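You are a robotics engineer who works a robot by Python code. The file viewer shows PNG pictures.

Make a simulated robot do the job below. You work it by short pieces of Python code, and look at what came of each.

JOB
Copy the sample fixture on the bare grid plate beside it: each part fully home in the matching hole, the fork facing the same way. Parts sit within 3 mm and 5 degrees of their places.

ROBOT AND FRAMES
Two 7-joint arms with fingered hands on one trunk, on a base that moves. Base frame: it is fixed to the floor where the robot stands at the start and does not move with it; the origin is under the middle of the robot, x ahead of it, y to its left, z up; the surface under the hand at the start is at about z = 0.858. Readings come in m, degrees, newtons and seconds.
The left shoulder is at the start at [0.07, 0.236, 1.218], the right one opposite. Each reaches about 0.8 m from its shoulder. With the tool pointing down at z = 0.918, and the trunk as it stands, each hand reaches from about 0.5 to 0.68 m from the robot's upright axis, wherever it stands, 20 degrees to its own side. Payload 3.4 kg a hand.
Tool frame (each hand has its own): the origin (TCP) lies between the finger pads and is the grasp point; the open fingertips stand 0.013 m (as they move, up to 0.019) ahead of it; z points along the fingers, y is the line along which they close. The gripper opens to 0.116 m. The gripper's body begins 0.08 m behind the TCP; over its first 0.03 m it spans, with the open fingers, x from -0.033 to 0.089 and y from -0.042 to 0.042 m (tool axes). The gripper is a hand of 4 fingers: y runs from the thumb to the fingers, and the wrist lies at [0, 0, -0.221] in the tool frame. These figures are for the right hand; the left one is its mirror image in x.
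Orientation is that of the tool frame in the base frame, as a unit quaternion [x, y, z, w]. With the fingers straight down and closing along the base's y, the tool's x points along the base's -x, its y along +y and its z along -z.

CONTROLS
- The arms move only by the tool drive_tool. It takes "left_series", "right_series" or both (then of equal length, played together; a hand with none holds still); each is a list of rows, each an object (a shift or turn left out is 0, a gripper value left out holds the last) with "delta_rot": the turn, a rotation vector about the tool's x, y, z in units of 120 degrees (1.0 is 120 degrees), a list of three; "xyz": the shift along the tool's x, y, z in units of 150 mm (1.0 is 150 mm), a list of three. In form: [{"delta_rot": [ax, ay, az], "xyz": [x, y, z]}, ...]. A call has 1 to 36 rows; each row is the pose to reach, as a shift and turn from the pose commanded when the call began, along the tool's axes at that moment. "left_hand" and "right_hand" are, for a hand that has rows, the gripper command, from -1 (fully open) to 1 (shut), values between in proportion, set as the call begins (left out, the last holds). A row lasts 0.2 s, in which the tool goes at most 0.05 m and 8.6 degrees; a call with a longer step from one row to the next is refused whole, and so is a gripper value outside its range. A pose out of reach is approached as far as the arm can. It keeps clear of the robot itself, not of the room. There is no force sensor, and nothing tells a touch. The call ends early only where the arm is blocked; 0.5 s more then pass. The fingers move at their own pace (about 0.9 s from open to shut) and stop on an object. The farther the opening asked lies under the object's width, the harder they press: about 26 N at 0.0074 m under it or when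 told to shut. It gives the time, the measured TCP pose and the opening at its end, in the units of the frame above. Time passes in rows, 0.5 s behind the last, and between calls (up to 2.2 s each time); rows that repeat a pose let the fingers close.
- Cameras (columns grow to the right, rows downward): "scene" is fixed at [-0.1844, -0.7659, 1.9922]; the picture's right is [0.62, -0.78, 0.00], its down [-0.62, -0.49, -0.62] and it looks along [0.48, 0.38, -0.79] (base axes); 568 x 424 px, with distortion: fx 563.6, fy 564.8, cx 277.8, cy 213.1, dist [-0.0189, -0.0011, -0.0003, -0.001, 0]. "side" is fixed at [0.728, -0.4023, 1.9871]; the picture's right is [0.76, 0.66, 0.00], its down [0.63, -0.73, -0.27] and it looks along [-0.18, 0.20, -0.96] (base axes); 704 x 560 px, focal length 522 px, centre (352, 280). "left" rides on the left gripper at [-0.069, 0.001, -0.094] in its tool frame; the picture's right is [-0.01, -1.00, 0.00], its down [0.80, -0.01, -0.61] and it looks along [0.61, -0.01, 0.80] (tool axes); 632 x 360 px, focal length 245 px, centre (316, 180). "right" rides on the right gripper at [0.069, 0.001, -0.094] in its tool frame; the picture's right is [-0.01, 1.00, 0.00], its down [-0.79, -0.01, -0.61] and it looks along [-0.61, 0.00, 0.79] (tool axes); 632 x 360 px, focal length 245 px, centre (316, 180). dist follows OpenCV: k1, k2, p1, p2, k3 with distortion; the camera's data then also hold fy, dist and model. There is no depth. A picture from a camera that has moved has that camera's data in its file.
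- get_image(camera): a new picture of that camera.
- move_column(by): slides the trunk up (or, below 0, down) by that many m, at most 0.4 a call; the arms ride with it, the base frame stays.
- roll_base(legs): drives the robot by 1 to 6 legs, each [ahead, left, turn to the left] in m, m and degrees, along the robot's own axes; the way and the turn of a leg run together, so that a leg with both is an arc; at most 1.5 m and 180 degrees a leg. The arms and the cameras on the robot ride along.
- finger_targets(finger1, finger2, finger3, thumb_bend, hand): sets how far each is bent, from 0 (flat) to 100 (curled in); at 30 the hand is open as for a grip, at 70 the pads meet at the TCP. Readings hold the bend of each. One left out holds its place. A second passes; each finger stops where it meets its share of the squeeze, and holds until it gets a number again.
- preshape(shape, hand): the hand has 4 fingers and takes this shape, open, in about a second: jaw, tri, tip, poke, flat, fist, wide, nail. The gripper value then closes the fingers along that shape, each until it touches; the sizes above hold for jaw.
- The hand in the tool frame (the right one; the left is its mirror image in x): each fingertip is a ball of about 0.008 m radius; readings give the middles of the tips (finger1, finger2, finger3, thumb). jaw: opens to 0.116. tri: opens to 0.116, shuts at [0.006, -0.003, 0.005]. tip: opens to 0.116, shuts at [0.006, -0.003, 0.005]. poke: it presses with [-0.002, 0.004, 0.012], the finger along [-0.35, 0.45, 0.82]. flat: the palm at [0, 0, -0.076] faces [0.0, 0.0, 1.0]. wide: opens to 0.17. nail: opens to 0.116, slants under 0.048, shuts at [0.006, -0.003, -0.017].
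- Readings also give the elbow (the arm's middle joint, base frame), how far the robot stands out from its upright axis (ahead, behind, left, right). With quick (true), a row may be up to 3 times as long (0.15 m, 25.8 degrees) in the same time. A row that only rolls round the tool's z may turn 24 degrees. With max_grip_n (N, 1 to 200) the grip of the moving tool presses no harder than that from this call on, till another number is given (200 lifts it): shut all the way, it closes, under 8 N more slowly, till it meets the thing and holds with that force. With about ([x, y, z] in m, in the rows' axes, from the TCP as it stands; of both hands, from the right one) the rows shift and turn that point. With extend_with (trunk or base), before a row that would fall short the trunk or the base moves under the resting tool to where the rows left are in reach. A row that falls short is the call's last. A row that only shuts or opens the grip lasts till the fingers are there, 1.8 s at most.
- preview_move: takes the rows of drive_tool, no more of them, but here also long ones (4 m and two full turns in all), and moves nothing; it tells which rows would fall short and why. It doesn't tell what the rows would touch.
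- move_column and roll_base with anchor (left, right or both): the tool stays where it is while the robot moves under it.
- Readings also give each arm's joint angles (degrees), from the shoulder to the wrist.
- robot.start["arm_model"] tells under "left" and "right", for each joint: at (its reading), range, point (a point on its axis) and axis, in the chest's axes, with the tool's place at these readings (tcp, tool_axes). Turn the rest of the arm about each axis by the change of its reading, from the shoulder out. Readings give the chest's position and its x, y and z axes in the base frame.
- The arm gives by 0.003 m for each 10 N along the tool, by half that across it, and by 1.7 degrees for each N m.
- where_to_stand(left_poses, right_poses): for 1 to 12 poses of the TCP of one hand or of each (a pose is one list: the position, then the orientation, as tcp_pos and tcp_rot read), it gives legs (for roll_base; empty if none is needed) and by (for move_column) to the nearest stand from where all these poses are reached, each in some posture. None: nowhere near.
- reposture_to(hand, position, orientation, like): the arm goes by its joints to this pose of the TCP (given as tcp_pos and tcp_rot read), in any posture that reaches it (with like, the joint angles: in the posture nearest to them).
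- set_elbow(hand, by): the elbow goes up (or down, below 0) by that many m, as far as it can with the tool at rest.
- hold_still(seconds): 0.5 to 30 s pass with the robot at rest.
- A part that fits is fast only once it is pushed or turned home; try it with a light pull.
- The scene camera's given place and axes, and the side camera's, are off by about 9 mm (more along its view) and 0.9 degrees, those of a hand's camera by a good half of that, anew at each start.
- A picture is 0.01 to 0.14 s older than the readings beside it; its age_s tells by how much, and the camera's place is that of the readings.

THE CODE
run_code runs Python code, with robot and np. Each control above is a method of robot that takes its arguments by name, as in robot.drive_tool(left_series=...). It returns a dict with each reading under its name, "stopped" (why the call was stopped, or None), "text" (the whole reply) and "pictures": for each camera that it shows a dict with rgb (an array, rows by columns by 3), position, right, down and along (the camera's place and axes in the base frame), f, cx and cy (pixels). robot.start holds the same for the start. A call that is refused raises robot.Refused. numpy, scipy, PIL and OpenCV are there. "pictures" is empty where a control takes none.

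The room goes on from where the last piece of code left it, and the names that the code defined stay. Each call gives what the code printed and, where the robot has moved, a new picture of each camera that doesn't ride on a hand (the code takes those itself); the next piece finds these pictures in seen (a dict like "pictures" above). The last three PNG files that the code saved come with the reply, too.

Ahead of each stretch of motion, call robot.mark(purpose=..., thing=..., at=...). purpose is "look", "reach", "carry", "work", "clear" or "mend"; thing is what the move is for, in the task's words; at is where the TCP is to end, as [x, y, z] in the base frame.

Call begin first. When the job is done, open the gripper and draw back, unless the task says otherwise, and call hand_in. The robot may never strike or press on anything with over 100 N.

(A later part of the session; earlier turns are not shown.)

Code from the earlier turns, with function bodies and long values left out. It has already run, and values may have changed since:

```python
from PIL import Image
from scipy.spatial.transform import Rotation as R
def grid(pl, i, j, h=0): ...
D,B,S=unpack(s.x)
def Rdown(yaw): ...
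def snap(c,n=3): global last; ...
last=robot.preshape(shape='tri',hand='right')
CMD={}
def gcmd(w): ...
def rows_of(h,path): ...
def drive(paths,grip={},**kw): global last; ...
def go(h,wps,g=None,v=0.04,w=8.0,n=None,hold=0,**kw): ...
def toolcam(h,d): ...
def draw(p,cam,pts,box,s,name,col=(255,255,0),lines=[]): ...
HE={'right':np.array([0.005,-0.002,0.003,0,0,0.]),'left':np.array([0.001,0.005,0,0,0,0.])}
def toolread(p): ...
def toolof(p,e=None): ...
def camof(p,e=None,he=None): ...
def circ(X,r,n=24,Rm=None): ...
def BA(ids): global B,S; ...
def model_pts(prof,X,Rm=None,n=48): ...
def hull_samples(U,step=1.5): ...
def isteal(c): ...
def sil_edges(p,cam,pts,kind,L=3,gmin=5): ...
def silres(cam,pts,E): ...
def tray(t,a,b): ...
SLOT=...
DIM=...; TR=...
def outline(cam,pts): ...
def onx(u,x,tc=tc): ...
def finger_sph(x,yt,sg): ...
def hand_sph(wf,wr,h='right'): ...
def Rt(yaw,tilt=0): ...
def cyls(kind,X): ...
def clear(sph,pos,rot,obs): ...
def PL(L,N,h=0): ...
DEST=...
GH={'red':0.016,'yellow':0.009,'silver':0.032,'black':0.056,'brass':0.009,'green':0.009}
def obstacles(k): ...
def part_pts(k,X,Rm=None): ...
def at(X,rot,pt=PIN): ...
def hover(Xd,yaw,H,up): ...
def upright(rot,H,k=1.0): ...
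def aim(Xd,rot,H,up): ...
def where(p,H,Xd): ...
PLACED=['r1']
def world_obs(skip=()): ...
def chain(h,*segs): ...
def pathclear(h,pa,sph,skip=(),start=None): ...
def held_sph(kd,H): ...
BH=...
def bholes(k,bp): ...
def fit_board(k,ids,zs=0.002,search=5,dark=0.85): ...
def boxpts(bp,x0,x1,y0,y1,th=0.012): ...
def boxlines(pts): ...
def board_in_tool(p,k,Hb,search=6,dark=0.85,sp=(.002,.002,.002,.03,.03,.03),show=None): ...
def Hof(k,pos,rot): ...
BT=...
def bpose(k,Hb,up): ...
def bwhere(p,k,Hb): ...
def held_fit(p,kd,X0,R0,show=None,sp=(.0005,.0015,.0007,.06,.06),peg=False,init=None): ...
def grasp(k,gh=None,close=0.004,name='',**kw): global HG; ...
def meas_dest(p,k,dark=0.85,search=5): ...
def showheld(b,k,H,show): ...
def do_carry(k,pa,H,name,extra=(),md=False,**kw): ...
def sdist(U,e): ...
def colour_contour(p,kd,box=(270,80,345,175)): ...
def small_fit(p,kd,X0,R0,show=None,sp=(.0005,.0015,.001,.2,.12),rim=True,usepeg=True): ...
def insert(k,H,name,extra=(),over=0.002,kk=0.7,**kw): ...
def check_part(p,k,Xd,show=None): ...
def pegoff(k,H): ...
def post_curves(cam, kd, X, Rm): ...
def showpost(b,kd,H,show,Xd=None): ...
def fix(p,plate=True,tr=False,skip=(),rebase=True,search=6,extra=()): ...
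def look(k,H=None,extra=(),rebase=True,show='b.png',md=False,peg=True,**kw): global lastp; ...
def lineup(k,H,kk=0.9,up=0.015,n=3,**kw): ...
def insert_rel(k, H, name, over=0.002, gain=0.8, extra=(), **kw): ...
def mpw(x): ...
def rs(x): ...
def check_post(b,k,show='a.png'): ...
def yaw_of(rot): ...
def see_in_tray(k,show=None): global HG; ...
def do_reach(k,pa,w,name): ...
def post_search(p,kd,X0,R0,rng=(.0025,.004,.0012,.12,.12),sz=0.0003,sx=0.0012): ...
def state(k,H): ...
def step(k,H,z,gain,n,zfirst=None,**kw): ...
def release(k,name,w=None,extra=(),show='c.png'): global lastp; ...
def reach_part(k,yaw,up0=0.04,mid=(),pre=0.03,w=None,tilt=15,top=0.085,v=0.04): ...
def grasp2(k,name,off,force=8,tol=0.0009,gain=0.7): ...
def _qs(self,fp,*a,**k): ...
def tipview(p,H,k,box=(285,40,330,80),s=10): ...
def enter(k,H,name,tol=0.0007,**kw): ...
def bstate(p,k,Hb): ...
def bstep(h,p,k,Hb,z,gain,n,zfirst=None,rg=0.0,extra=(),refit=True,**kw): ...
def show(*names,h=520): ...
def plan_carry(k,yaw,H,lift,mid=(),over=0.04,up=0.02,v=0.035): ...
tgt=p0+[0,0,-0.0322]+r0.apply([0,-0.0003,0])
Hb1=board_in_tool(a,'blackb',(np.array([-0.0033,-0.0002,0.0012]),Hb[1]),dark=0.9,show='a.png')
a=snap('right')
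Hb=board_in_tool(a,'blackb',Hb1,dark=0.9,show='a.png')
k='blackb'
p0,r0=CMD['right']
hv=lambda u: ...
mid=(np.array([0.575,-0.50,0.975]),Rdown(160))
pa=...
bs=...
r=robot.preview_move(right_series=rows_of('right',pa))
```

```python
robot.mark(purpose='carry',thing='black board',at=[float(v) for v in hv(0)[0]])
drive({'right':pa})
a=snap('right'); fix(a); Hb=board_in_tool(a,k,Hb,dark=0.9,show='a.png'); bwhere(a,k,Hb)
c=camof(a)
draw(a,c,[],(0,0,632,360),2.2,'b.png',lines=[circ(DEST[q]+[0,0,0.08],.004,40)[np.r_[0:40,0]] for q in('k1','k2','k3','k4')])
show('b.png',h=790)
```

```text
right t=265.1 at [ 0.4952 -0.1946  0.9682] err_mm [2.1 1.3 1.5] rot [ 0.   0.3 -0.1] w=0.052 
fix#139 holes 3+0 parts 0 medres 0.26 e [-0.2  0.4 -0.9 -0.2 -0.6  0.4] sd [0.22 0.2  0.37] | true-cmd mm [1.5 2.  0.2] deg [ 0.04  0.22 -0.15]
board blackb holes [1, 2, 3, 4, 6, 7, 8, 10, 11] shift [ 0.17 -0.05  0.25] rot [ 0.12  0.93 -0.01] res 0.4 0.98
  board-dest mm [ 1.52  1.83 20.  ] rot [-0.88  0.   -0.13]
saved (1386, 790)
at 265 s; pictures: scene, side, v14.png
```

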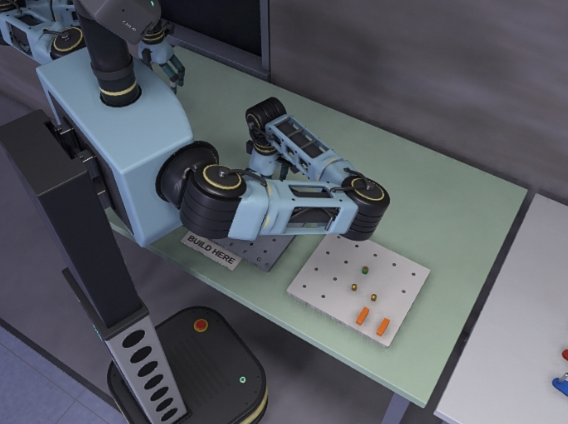

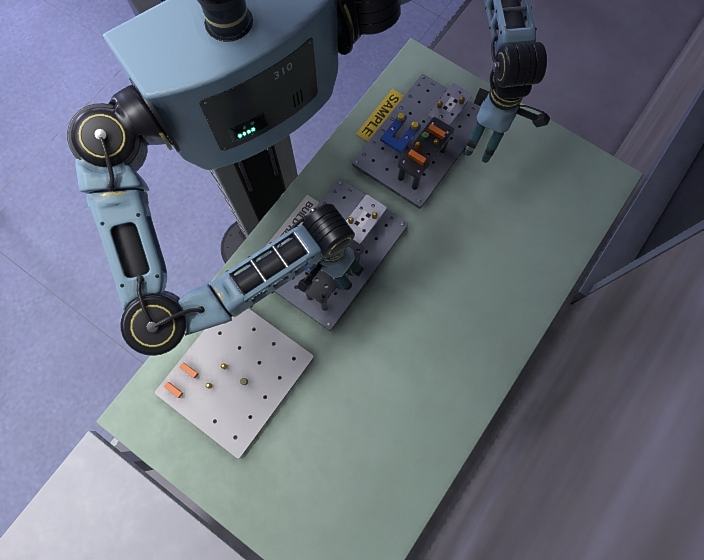

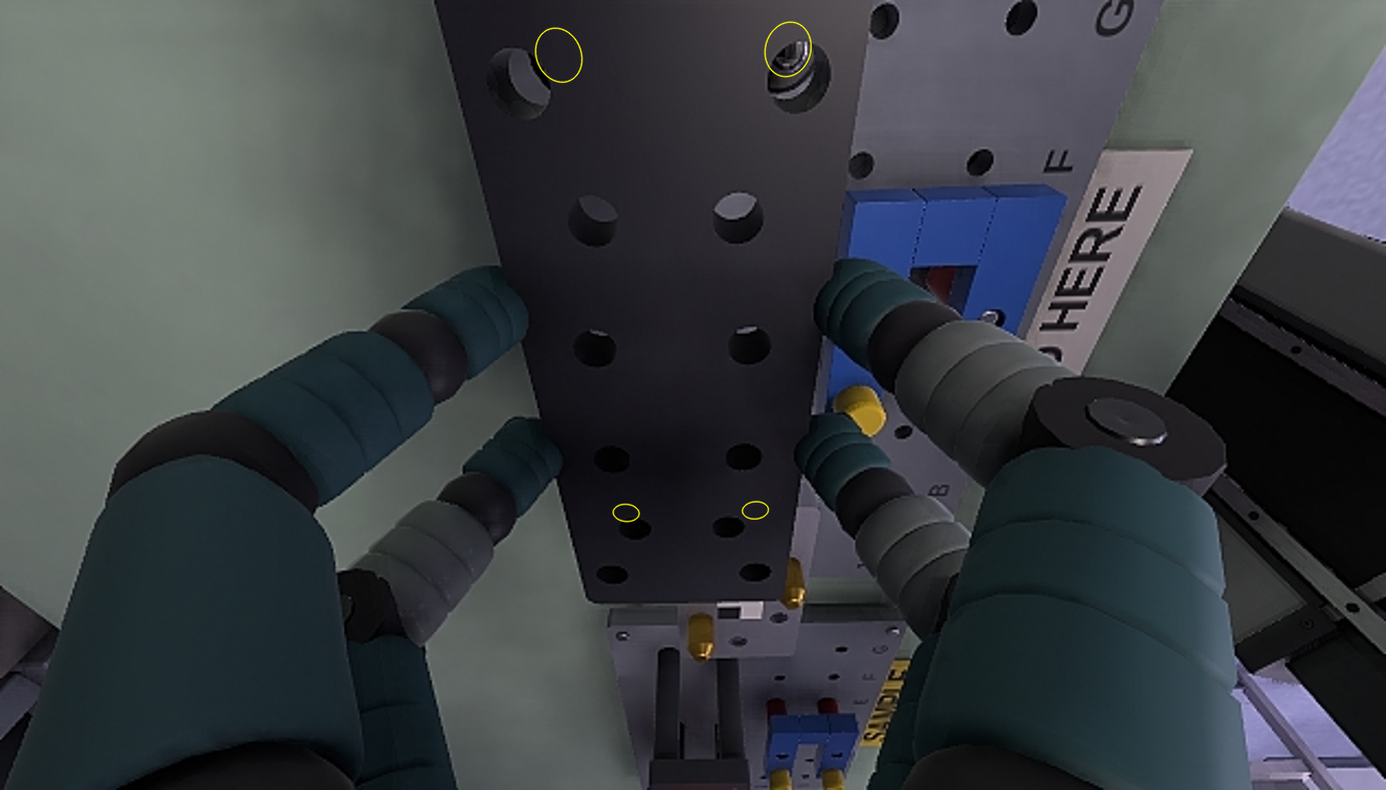

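```python
print(a['holes'])
def bright(p,box=None,gm=0.6,pc=99):
    q=dict(p); g=p['rgb'].astype(float); sub=g if box is None else g[box[1]:box[3],box[0]:box[2]]
    q['rgb']=(255*np.clip(g/np.percentile(sub,pc),0,1)**gm).astype(np.uint8); return q
cam=toolcam('right',HE['right']); loc3=np.c_[BH[k],np.zeros(12)]
ring=lambda X,r,n=40:circ(X,r,n)[np.r_[0:n,0]]
draw(bright(a),cam,[],(190,0,420,285),4,'a.png',lines=[Hb[0]+Hb[1].apply(ring(q,.0043)) for q in loc3])
draw(bright(a),c,[],(380,0,560,285),4,'b.png',lines=[ring(grid(B,i,j),.0043) for i in range(7) for j in range(5)])
show('a.png','b.png',h=1040)
```

```text
[('B', array([2., 0.]), array([411.4984, 196.528 ]), np.float64(0.004166150994128965)), ('B', array([5., 0.]), array([446.4822,  73.7511]), np.float64(0.004277154169817301)), ('B', array([5., 1.]), array([392.1985,  75.0536]), np.float64(0.004257722839379722))]
saved (1495, 1040)
at 265 s; pictures: v15.png
```

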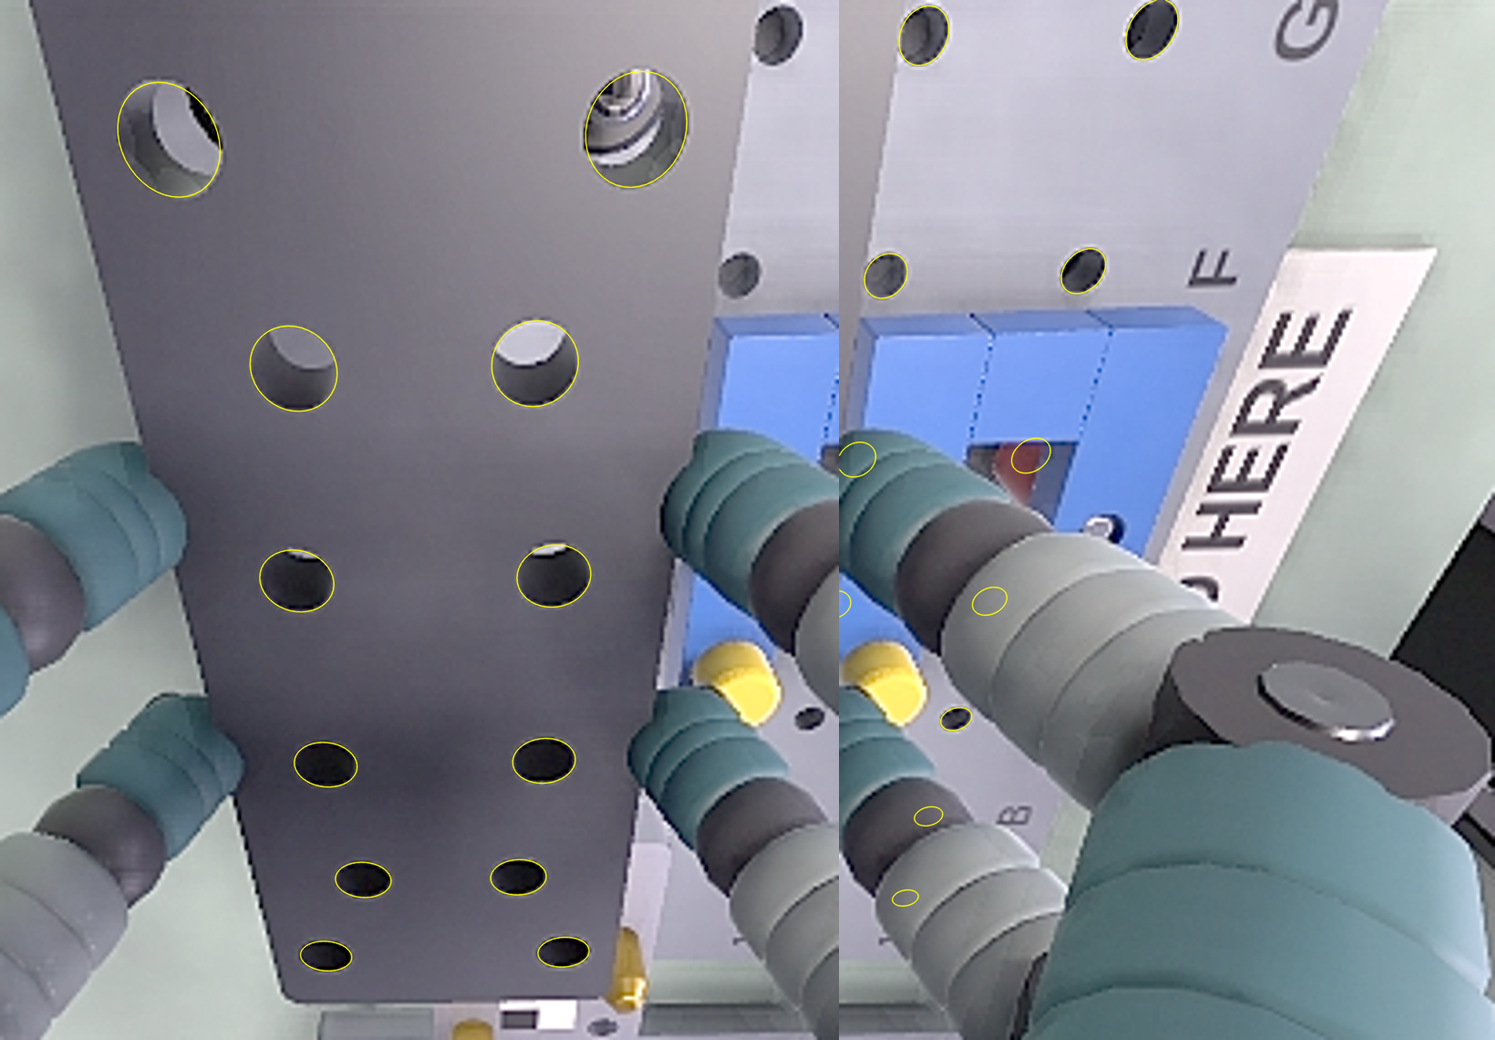

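```python
robot.mark(purpose='work',thing='black board',at=[float(v) for v in bpose(k,Hb,0)[0]])
a,Hb=bstep('right',a,k,Hb,0.0135,0.85,2,zfirst=0.019,rg=0.8,dark=0.9)
def bview(a,Hb,name='a.png'):
    c=camof(a); pos,rot=toolof(a)
    L=[pos+rot.apply(Hb[0]+Hb[1].apply(ring(q,.0043))) for q in loc3]+[ring(DEST[q]+[0,0,0.0796],.0035) for q in('k3','k4')]+[ring(grid(B,i,j),.0043) for i,j in((5,0),(5,1),(6,0),(6,1),(2,0))]
    box=(200,0,480,125)
    i1=draw(bright(a),c,[],box,5,None,lines=L); i2=draw(bright(a),c,[],box,5,None)
    Image.fromarray(np.vstack([i1,i2])).save(name)
bview(a,Hb); show('a.png',h=1200)
```

```text
right t=266.1 at [ 0.4924 -0.1955  0.962 ] err_mm [-0.9  0.   1.6] rot [ 0.1 -0.  -0.2] w=0.052 
fix#140 holes 5+0 parts 0 medres 0.26 e [-0.2 -0.7 -1.2 -1.5 -0.7  0.7] sd [0.18 0.17 0.27] | true-cmd mm [-0.5 -1.1  0.2] deg [-0.   -0.1  -0.07]
board blackb holes [2, 3, 4, 6, 7, 8, 10, 11] shift [ 0.04  0.01 -0.05] rot [0.05 0.03 0.01] res 0.52 0.82
  board-dest mm [-0.24 -0.9  13.78] rot [-0.21 -0.15 -0.1 ]
saved (1344, 1200)
at 266 s; pictures: scene, side, v16.png
```

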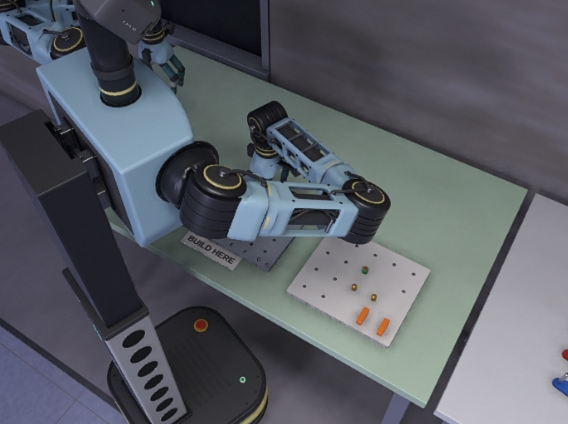

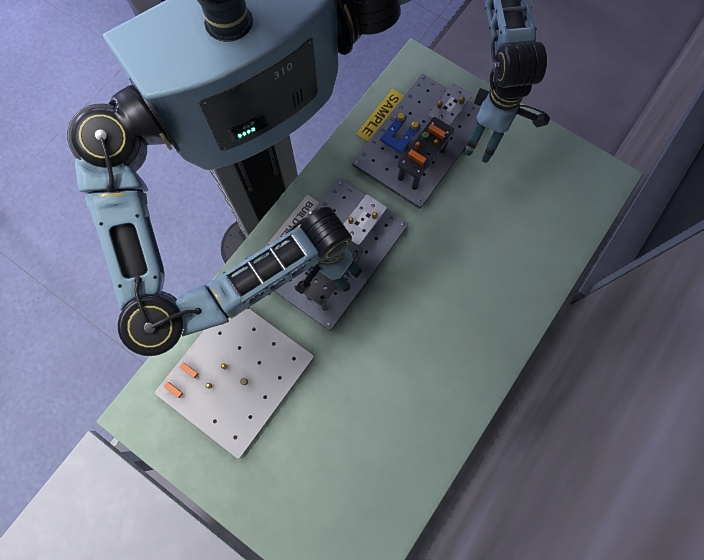

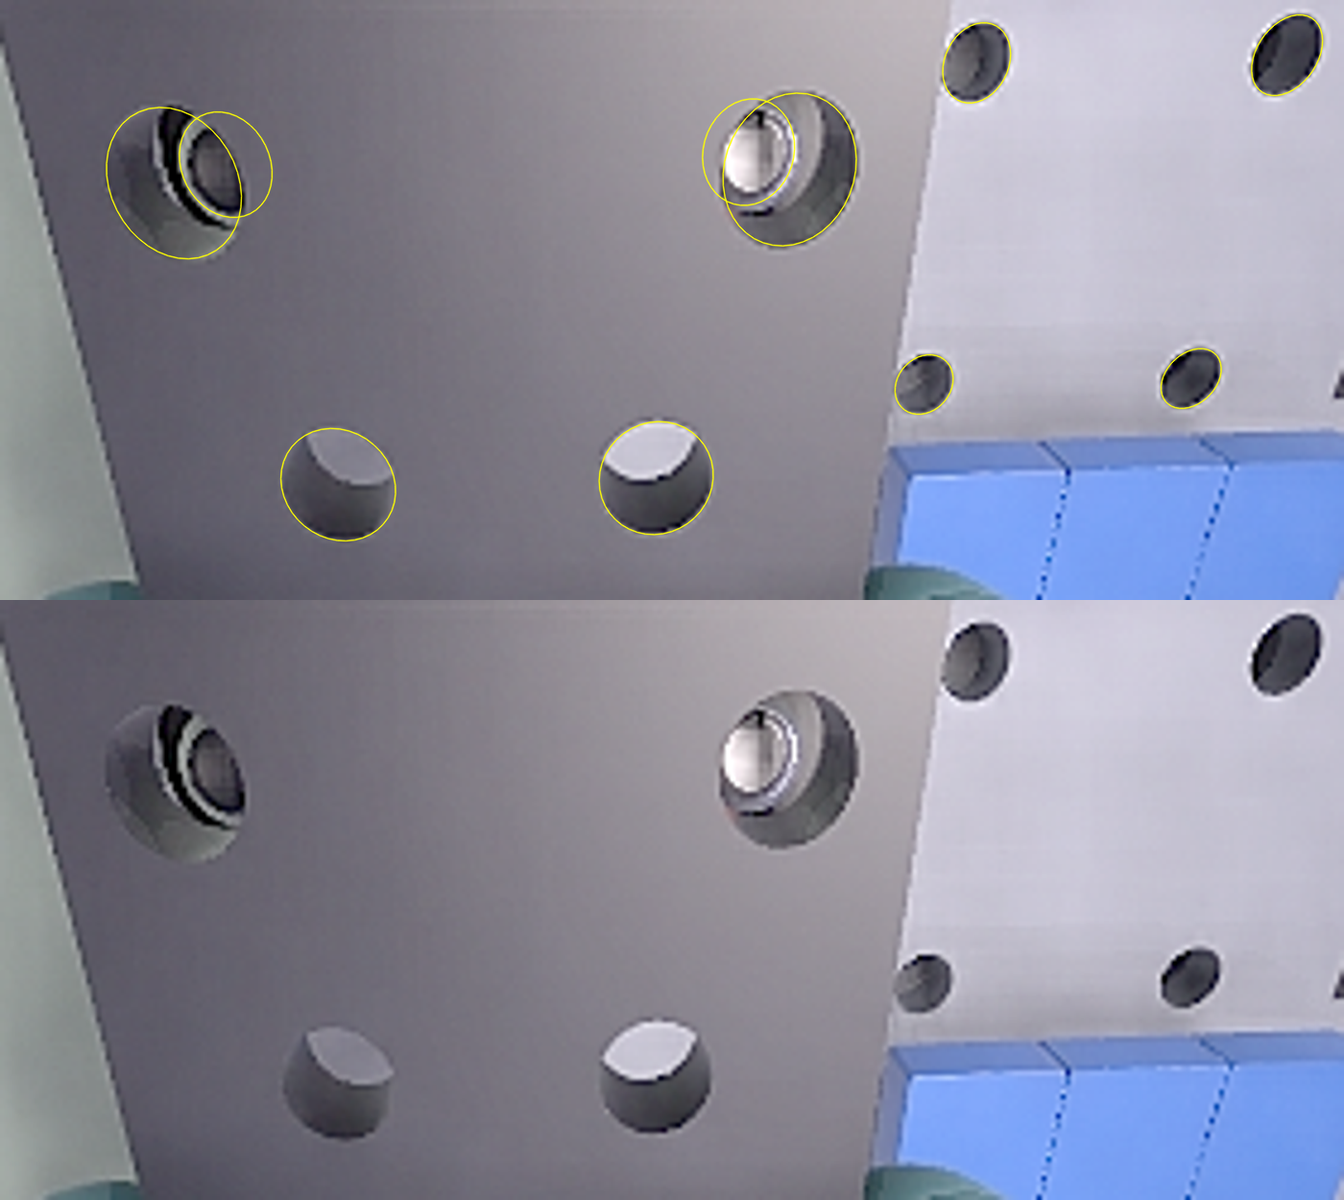

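```python
BT[k]=(BT[k][0]+[0,0.0003,0],BT[k][1])
a,Hb=bstep('right',a,k,Hb,0.012,0.8,2,rg=0.5,dark=0.9,search=3)
bview(a,Hb); show('a.png',h=1000)
```

```text
right t=266.9 at [ 0.4941 -0.1974  0.959 ] err_mm [ 0.7 -2.9  0.4] rot [-0.  -0.1 -0.2] w=0.052 
fix#141 holes 5+0 parts 0 medres 0.32 e [-0.3  0.7 -0.6  0.5 -0.5  1.4] sd [0.18 0.15 0.28] | true-cmd mm [-0.3 -1.9  0.2] deg [-0.   -0.16 -0.11]
board blackb holes [2, 3, 4, 6, 7, 8, 10, 11] shift [ 0.01 -0.01  0.01] rot [-0.03 -0.    0.01] res 0.51 0.67
  board-dest mm [ 0.12 -1.06 11.99] rot [-0.11 -0.1  -0.1 ]
saved (1120, 1000)
at 267 s; pictures: scene, side, v17.png
```

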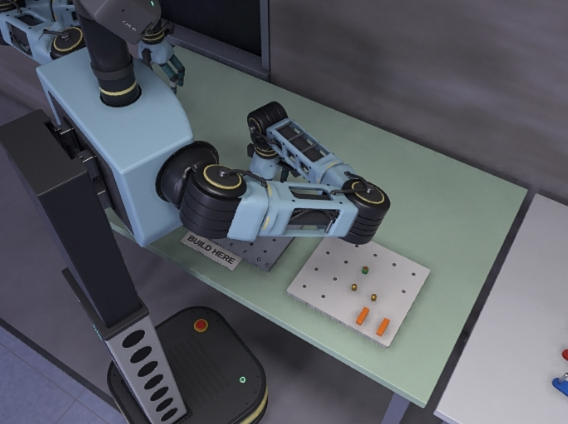

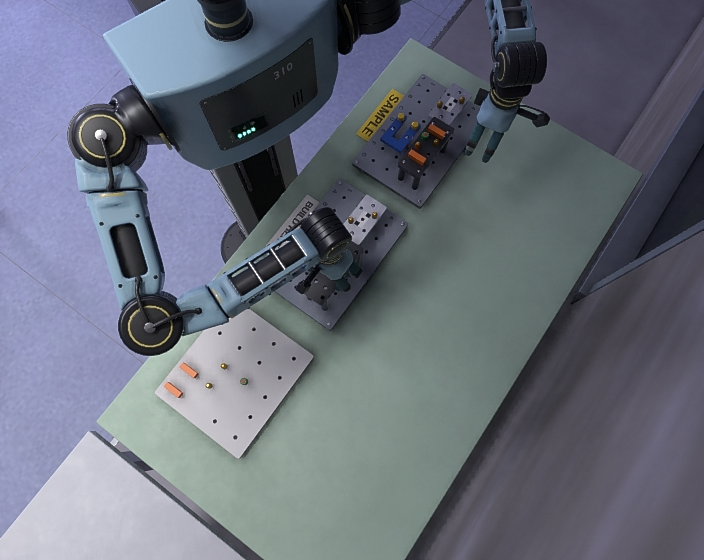

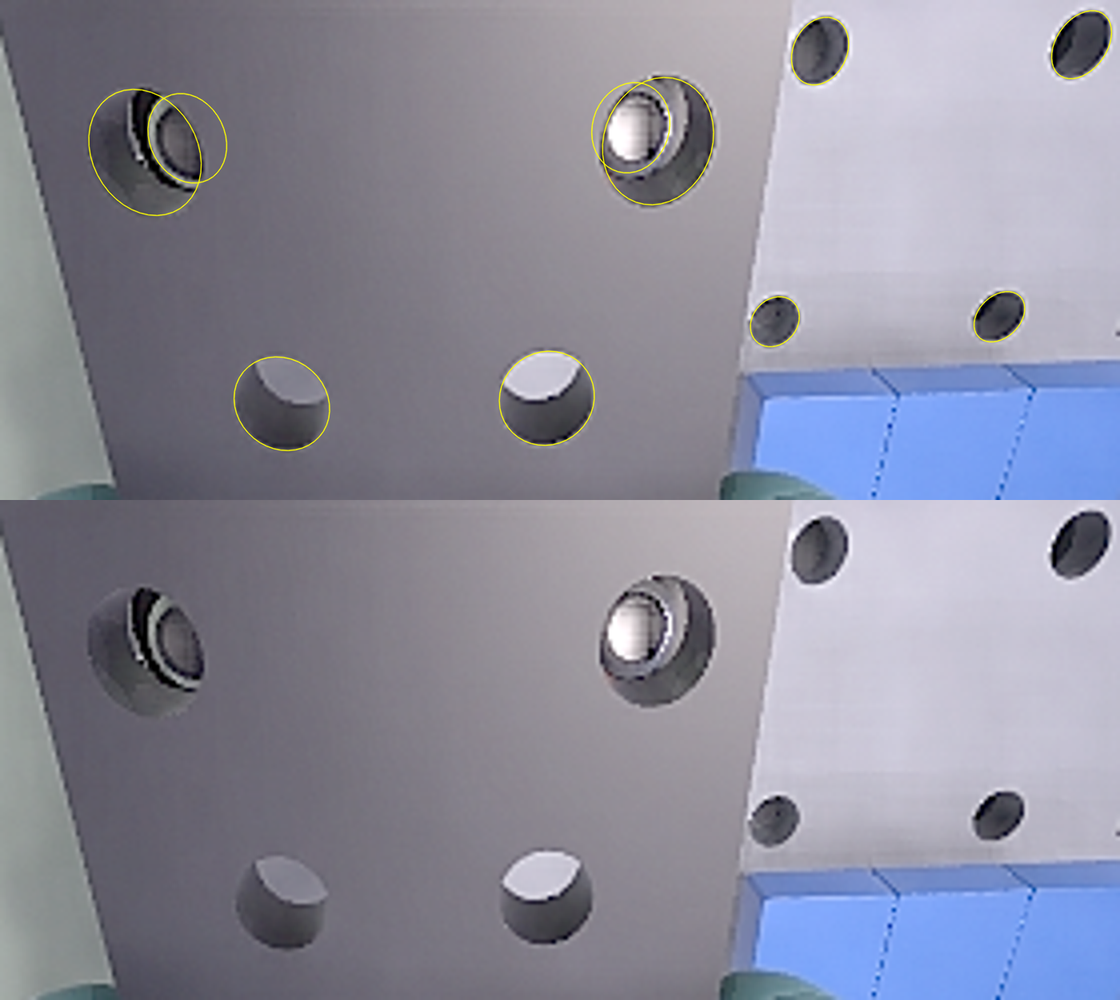

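```python
a,Hb=bstep('right',a,k,Hb,0.007,0.85,4,zfirst=0.0118,rg=0.5,dark=0.9,search=3)
bview(a,Hb); show('a.png',h=1000)
```

```text
right t=268.4 at [ 0.4918 -0.1963  0.9551] err_mm [-1.6 -2.7  1.5] rot [-0.1 -0.1 -0.3] w=0.052 
fix#142 holes 4+0 parts 0 medres 0.50 e [ 0.6  0.5 -0.9 -0.3 -1.1  0.1] sd [0.2  0.16 0.32] | true-cmd mm [-1.4 -1.7  0.8] deg [-0.09 -0.24 -0.27]
board blackb holes [0, 1, 2, 3, 6, 7, 8, 10, 11] shift [-0.22 -0.03  0.18] rot [-0.06  0.02 -0.03] res 0.96 1.41
  board-dest mm [-1.08  0.32  7.43] rot [-0.16 -0.08 -0.18]
saved (1120, 1000)
at 268 s; pictures: scene, side, v18.png
```

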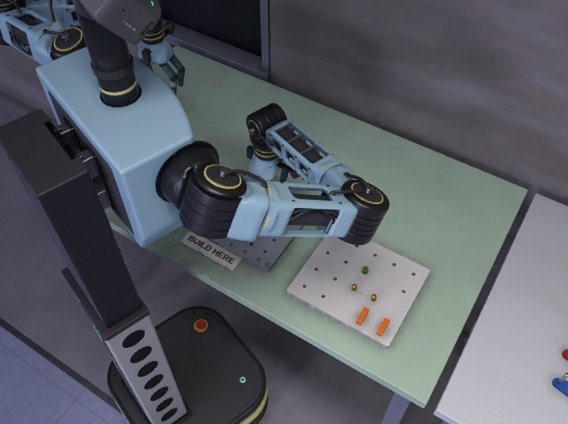

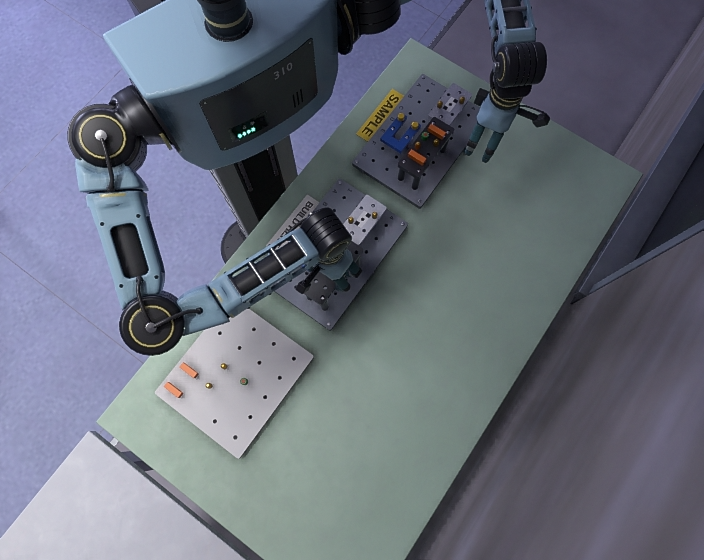

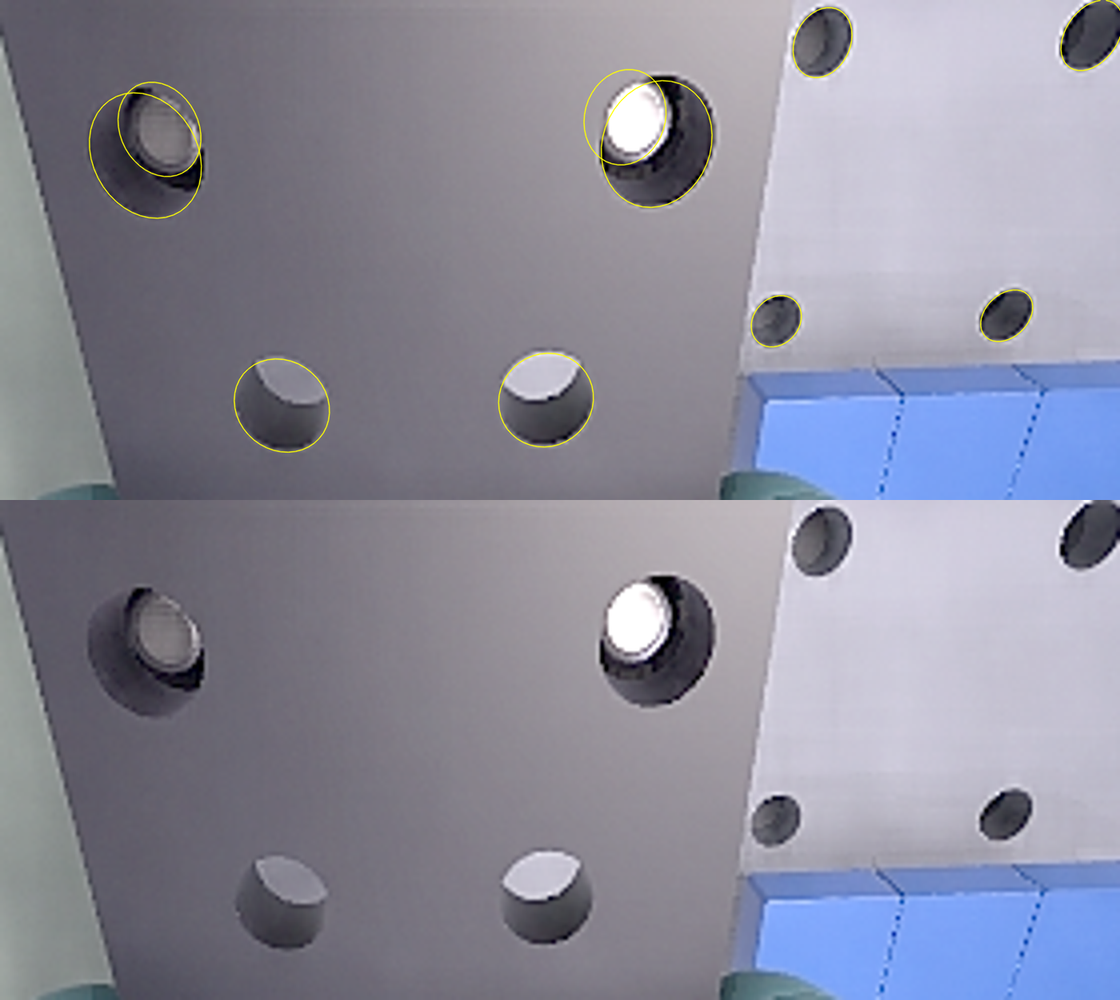

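```python
Hb=(Hb[0]+[0.0002,0,-0.00018],Hb[1])
a,Hb=bstep('right',a,k,Hb,-0.002,0.7,4,refit=False)
Hb2=board_in_tool(a,k,Hb,dark=0.9,search=3); bwhere(a,k,Hb2)
bview(a,Hb2); show('a.png',h=1000)
```

```text
right t=269.5 at [ 0.4925 -0.196   0.9472] err_mm [-1.6 -2.3  3.2] rot [-0.1 -0.3 -0.3] w=0.052 
fix#143 holes 5+0 parts 0 medres 0.30 e [-0.4 -0.  -0.4 -0.4 -0.2  0.9] sd [0.16 0.13 0.27] | true-cmd mm [-1.5 -2.3  2.9] deg [-0.09 -0.28 -0.23]
  board-dest mm [-0.41 -0.59  0.07] rot [-0.17 -0.12 -0.14]
board blackb holes [0, 2, 6, 7, 8, 10, 11] shift [-0.04  0.36 -0.25] rot [ 0.48 -0.25  0.52] res 0.98 7.06
  board-dest mm [-0.78 -0.59  0.32] rot [ 0.13 -0.56 -0.67]
saved (1120, 1000)
at 269 s; pictures: scene, side, v19.png
```

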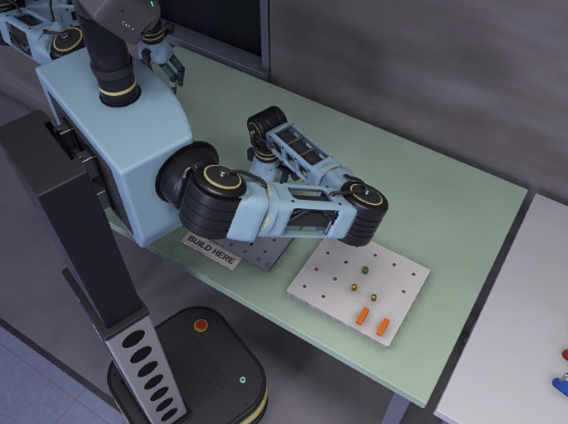

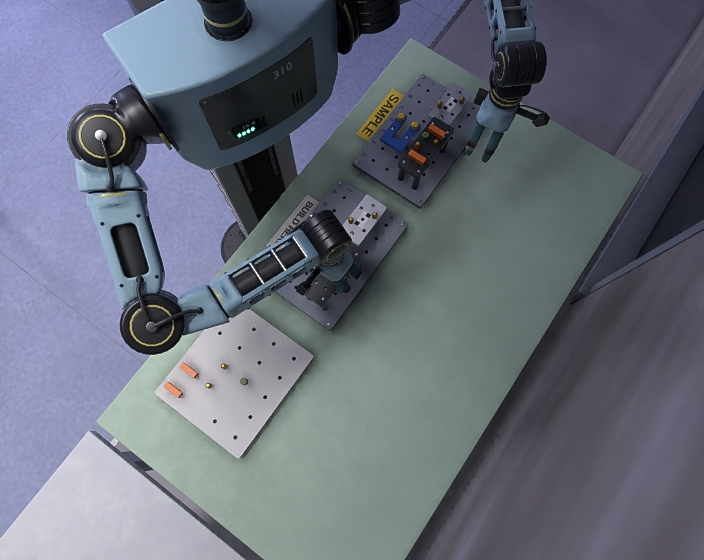

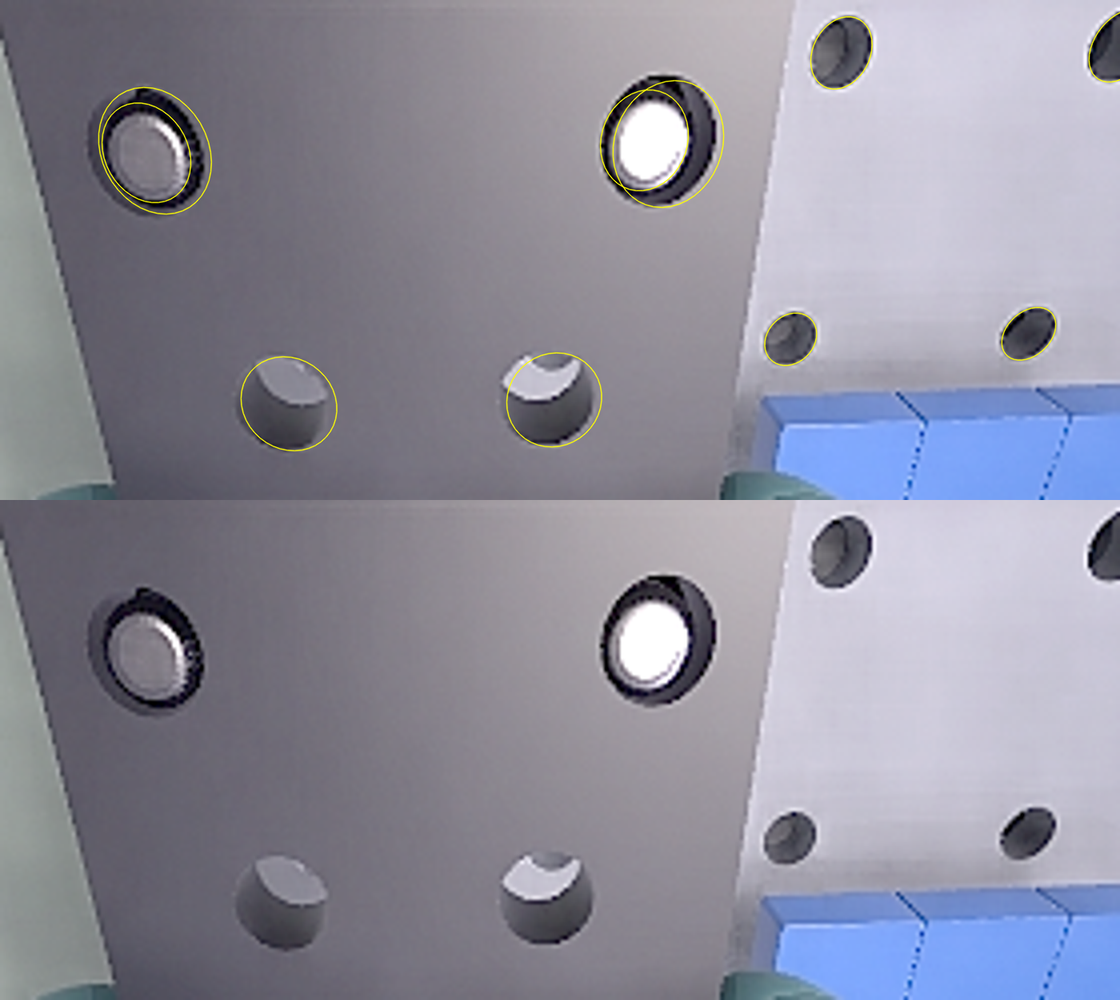

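```python
p0,r0=CMD['right']
robot.mark(purpose='clear',thing='black board',at=[float(v) for v in p0+[0,0,0.04]])
go('right',[(p0+[0.0005,0.0008,0.0015],None)],g=gcmd(0.067),n=1)
a=snap('right'); fix(a); PLACED.append('blackb')
Hb3=board_in_tool(a,k,Hb,dark=0.85,search=4); bwhere(a,k,Hb3); bview(a,Hb3); show('a.png',h=900)
GH['green']=0.0083
def cl_at(X,yaw,gh,wf,obs,tilt=15,wr=None):
    rot=Rt(yaw,tilt); pos,_=at(X+[0,0,gh],rot); return clear(hand_sph(wf,wf if wr is None else wr),pos,rot,obs)*1000
yaws=list(range(36,217,15)); print(yaws)
import itertools
for kk in ('g','b3','b4'):
    kd=SLOT[kk][0]; w=2*DIM[kd][0]+0.011
    for others in [c for n in range(3) for c in itertools.combinations([q for q in ('g','b3','b4') if q!=kk],n)]:
        obs=sum([cyls(SLOT[q][0],DEST[q]) for q in others],[])+sum([cyls('brass',DEST[q]) for q in('b1','b2')],[])
        print(kk,'put with',others,[int(round(cl_at(DEST[kk],y,GH[kd],w,obs))) for y in yaws])
        obs=sum([cyls(SLOT[q][0],tray(TR,*SLOT[q][1:])) for q in others],[])+[('b',tray(TR,0,b),np.array([.022,.006]),0.014,B[3]) for b in(3,4)]
        print(kk,'   pick with',others,[int(round(cl_at(tray(TR,*SLOT[kk][1:]),y,GH[kd],w,obs))) for y in yaws])
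```

```text
right t=270.3 at [ 0.4945 -0.1946  0.9448] err_mm [-0.1 -1.7 -0.7] rot [-0.1 -0.1 -0.3] w=0.0634 
fix#144 holes 4+0 parts 0 medres 0.44 e [-0.6  0.7 -0.3 -0.8  0.1 -0. ] sd [0.18 0.15 0.3 ] | true-cmd mm [-0.9 -1.3 -0.3] deg [-0.11 -0.13 -0.22]
board blackb holes [0, 1, 4, 5, 6, 7, 10, 11] shift [ 1.47  1.1  -1.62] rot [ 0.16 -0.71  0.22] res 0.57 8.06
  board-dest mm [-0.24 -0.34 -0.  ] rot [ 0.53 -0.06 -0.35]
saved (1008, 900)
[36, 51, 66, 81, 96, 111, 126, 141, 156, 171, 186, 201, 216]
g put with () [69, 63, 59, 57, 60, 64, 58, 57, 60, 65, 71, 68, 68]
g    pick with () [62, 63, 68, 59, 53, 52, 55, 54, 50, 49, 48, 52, 55]
g put with ('b3',) [-2, 2, 2, -4, -9, -7, -2, 5, 12, 18, 23, 18, 12]
g    pick with ('b3',) [29, 21, 14, 10, 11, 16, 10, 3, -1, 4, 14, 4, -1]
g put with ('b4',) [-2, 5, 12, 18, 23, 18, 12, 5, -2, -8, -9, -4, 2]
g    pick with ('b4',) [55, 57, 51, 42, 34, 28, 26, 28, 30, 23, 19, 18, 22]
g put with ('b3', 'b4') [-2, 2, 2, -4, -9, -7, -2, 5, -2, -8, -9, -4, 2]
g    pick with ('b3', 'b4') [29, 21, 14, 10, 11, 16, 10, 3, -1, 4, 14, 4, -1]
b3 put with () [78, 78, 73, 69, 67, 69, 72, 68, 67, 71, 75, 80, 77]
b3    pick with () [39, 47, 47, 40, 32, 24, 19, 18, 20, 23, 15, 8, 7]
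b3 put with ('g',) [10, 4, -2, -6, -7, -4, 1, 2, -1, 0, 6, 0, -1]
b3    pick with ('g',) [0, 5, 13, 17, 13, 13, 16, 18, 20, 23, 15, 8, 7]
b3 put with ('b4',) [27, 33, 27, 20, 12, 5, 1, 2, 6, 6, -2, -7, -4]
b3    pick with ('b4',) [11, 17, 25, 33, 32, 24, 19, 17, 11, 7, 8, 8, 7]
b3 put with ('g', 'b4') [10, 4, -2, -6, -7, -4, 1, 2, -1, 0, -2, -7, -4]
b3    pick with ('g', 'b4') [0, 5, 13, 17, 13, 13, 16, 17, 11, 7, 8, 8, 7]
b4 put with () [93, 90, 87, 86, 88, 90, 86, 86, 89, 92, 96, 92, 92]
b4    pick with () [15, 9, 3, 0, 0, 2, 7, -1, -4, -3, 6, -3, -4]
b4 put with ('g',) [1, 2, -1, 0, 6, 0, -1, 2, 1, -4, -7, -6, -2]
b4    pick with ('g',) [15, 9, 3, 0, 0, 2, 7, -1, -4, -3, 6, -3, -4]
b4 put with ('b3',) [-4, 6, -5, -7, -2, 7, 6, 2, 1, 6, 12, 20, 27]
b4    pick with ('b3',) [9, 0, -5, 0, 0, -1, -5, -1, -4, -3, 6, -3, -4]
b4 put with ('g', 'b3') [-4, 2, -5, -7, -2, 0, -1, 2, 1, -4, -7, -6, -2]
b4    pick with ('g', 'b3') [9, 0, -5, 0, 0, -1, -5, -1, -4, -3, 6, -3, -4]
at 270 s; pictures: scene, side, v20.png
```

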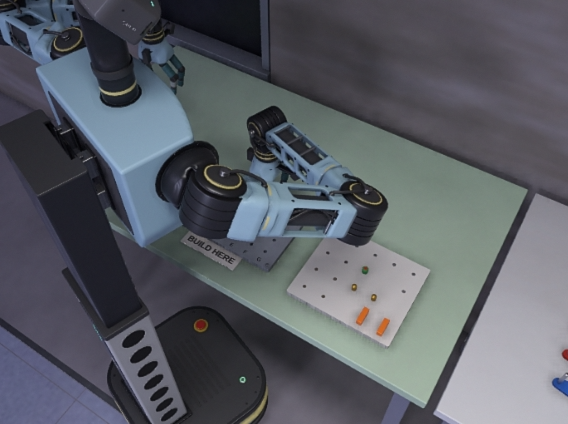

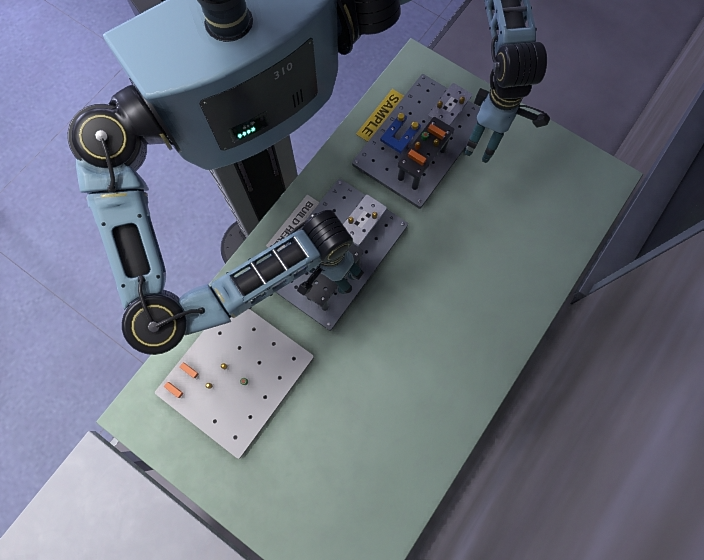

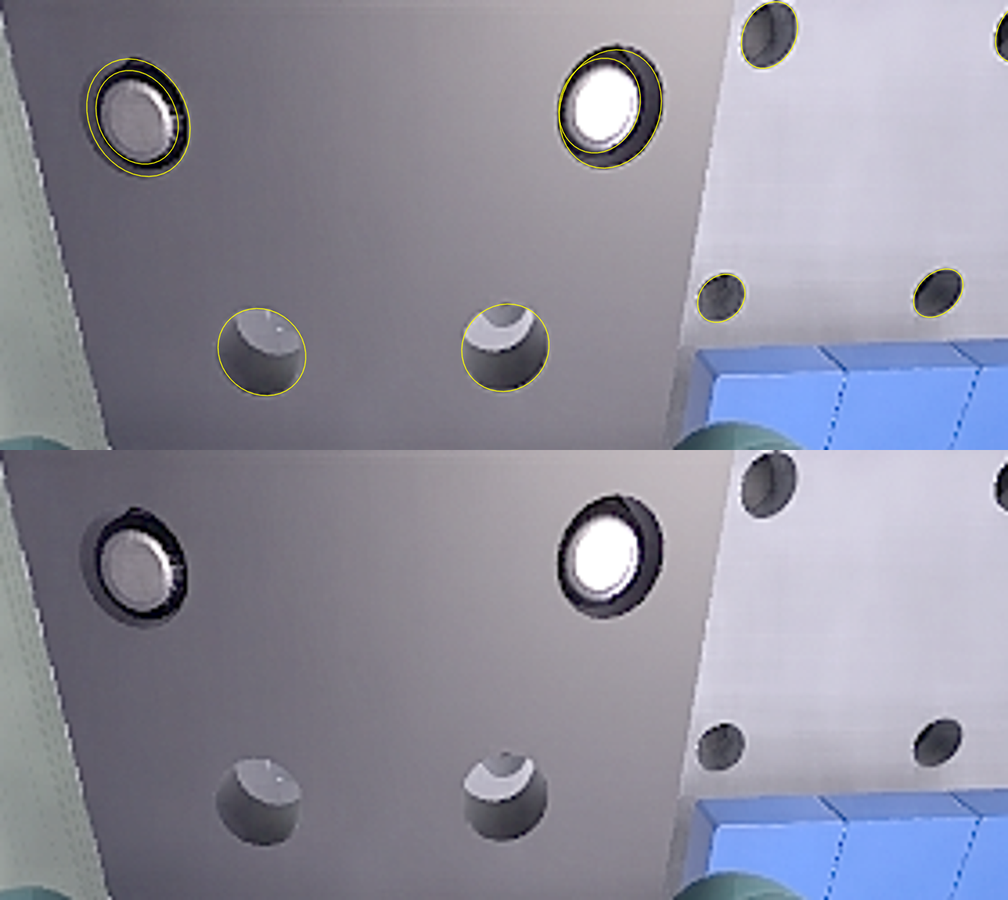

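```python
p0,r0=CMD['right']
go('right',[(p0+[0,0,0.008],None),(p0+[0,-0.004,0.035],None)],v=0.014,n=3)
a=snap('right'); fix(a)
pos,rot=toolof(a); H0=(rot.inv().apply(BT[k][0]-pos),rot.inv()*BT[k][1])
Hb4=board_in_tool(a,k,H0,dark=0.88,search=3); bwhere(a,k,Hb4)
c=camof(a)
draw(bright(a),c,[],(180,0,520,260),4,'a.png',lines=[ring(BT[k][0]+BT[k][1].apply(q),.0043) for q in loc3]+[ring(grid(B,i,j),.0043) for i,j in((5,0),(5,1),(6,0),(6,1),(2,0),(3,0))])
show('a.png',h=1040)
```

```text
right t=271.5 at [ 0.4954 -0.2007  0.9822] err_mm [ 1.7 -2.5  2. ] rot [ 0.1 -0.2 -0. ] w=0.0662 
fix#145 holes 6+0 parts 0 medres 0.33 e [-0.4  0.7 -1.4 -0.1 -0.4  0. ] sd [0.21 0.19 0.27] | true-cmd mm [ 0.8 -1.2 -0.4] deg [ 0.05 -0.13 -0.08]
board blackb holes [1, 4, 6, 7, 8, 9, 10, 11] shift [ 0.5   0.37 -0.49] rot [0.34 0.22 0.25] res 0.37 1.43
  board-dest mm [-0.32 -0.54  0.48] rot [-0.19 -0.35 -0.25]
saved (1360, 1040)
at 271 s; pictures: scene, side, v21.png
```

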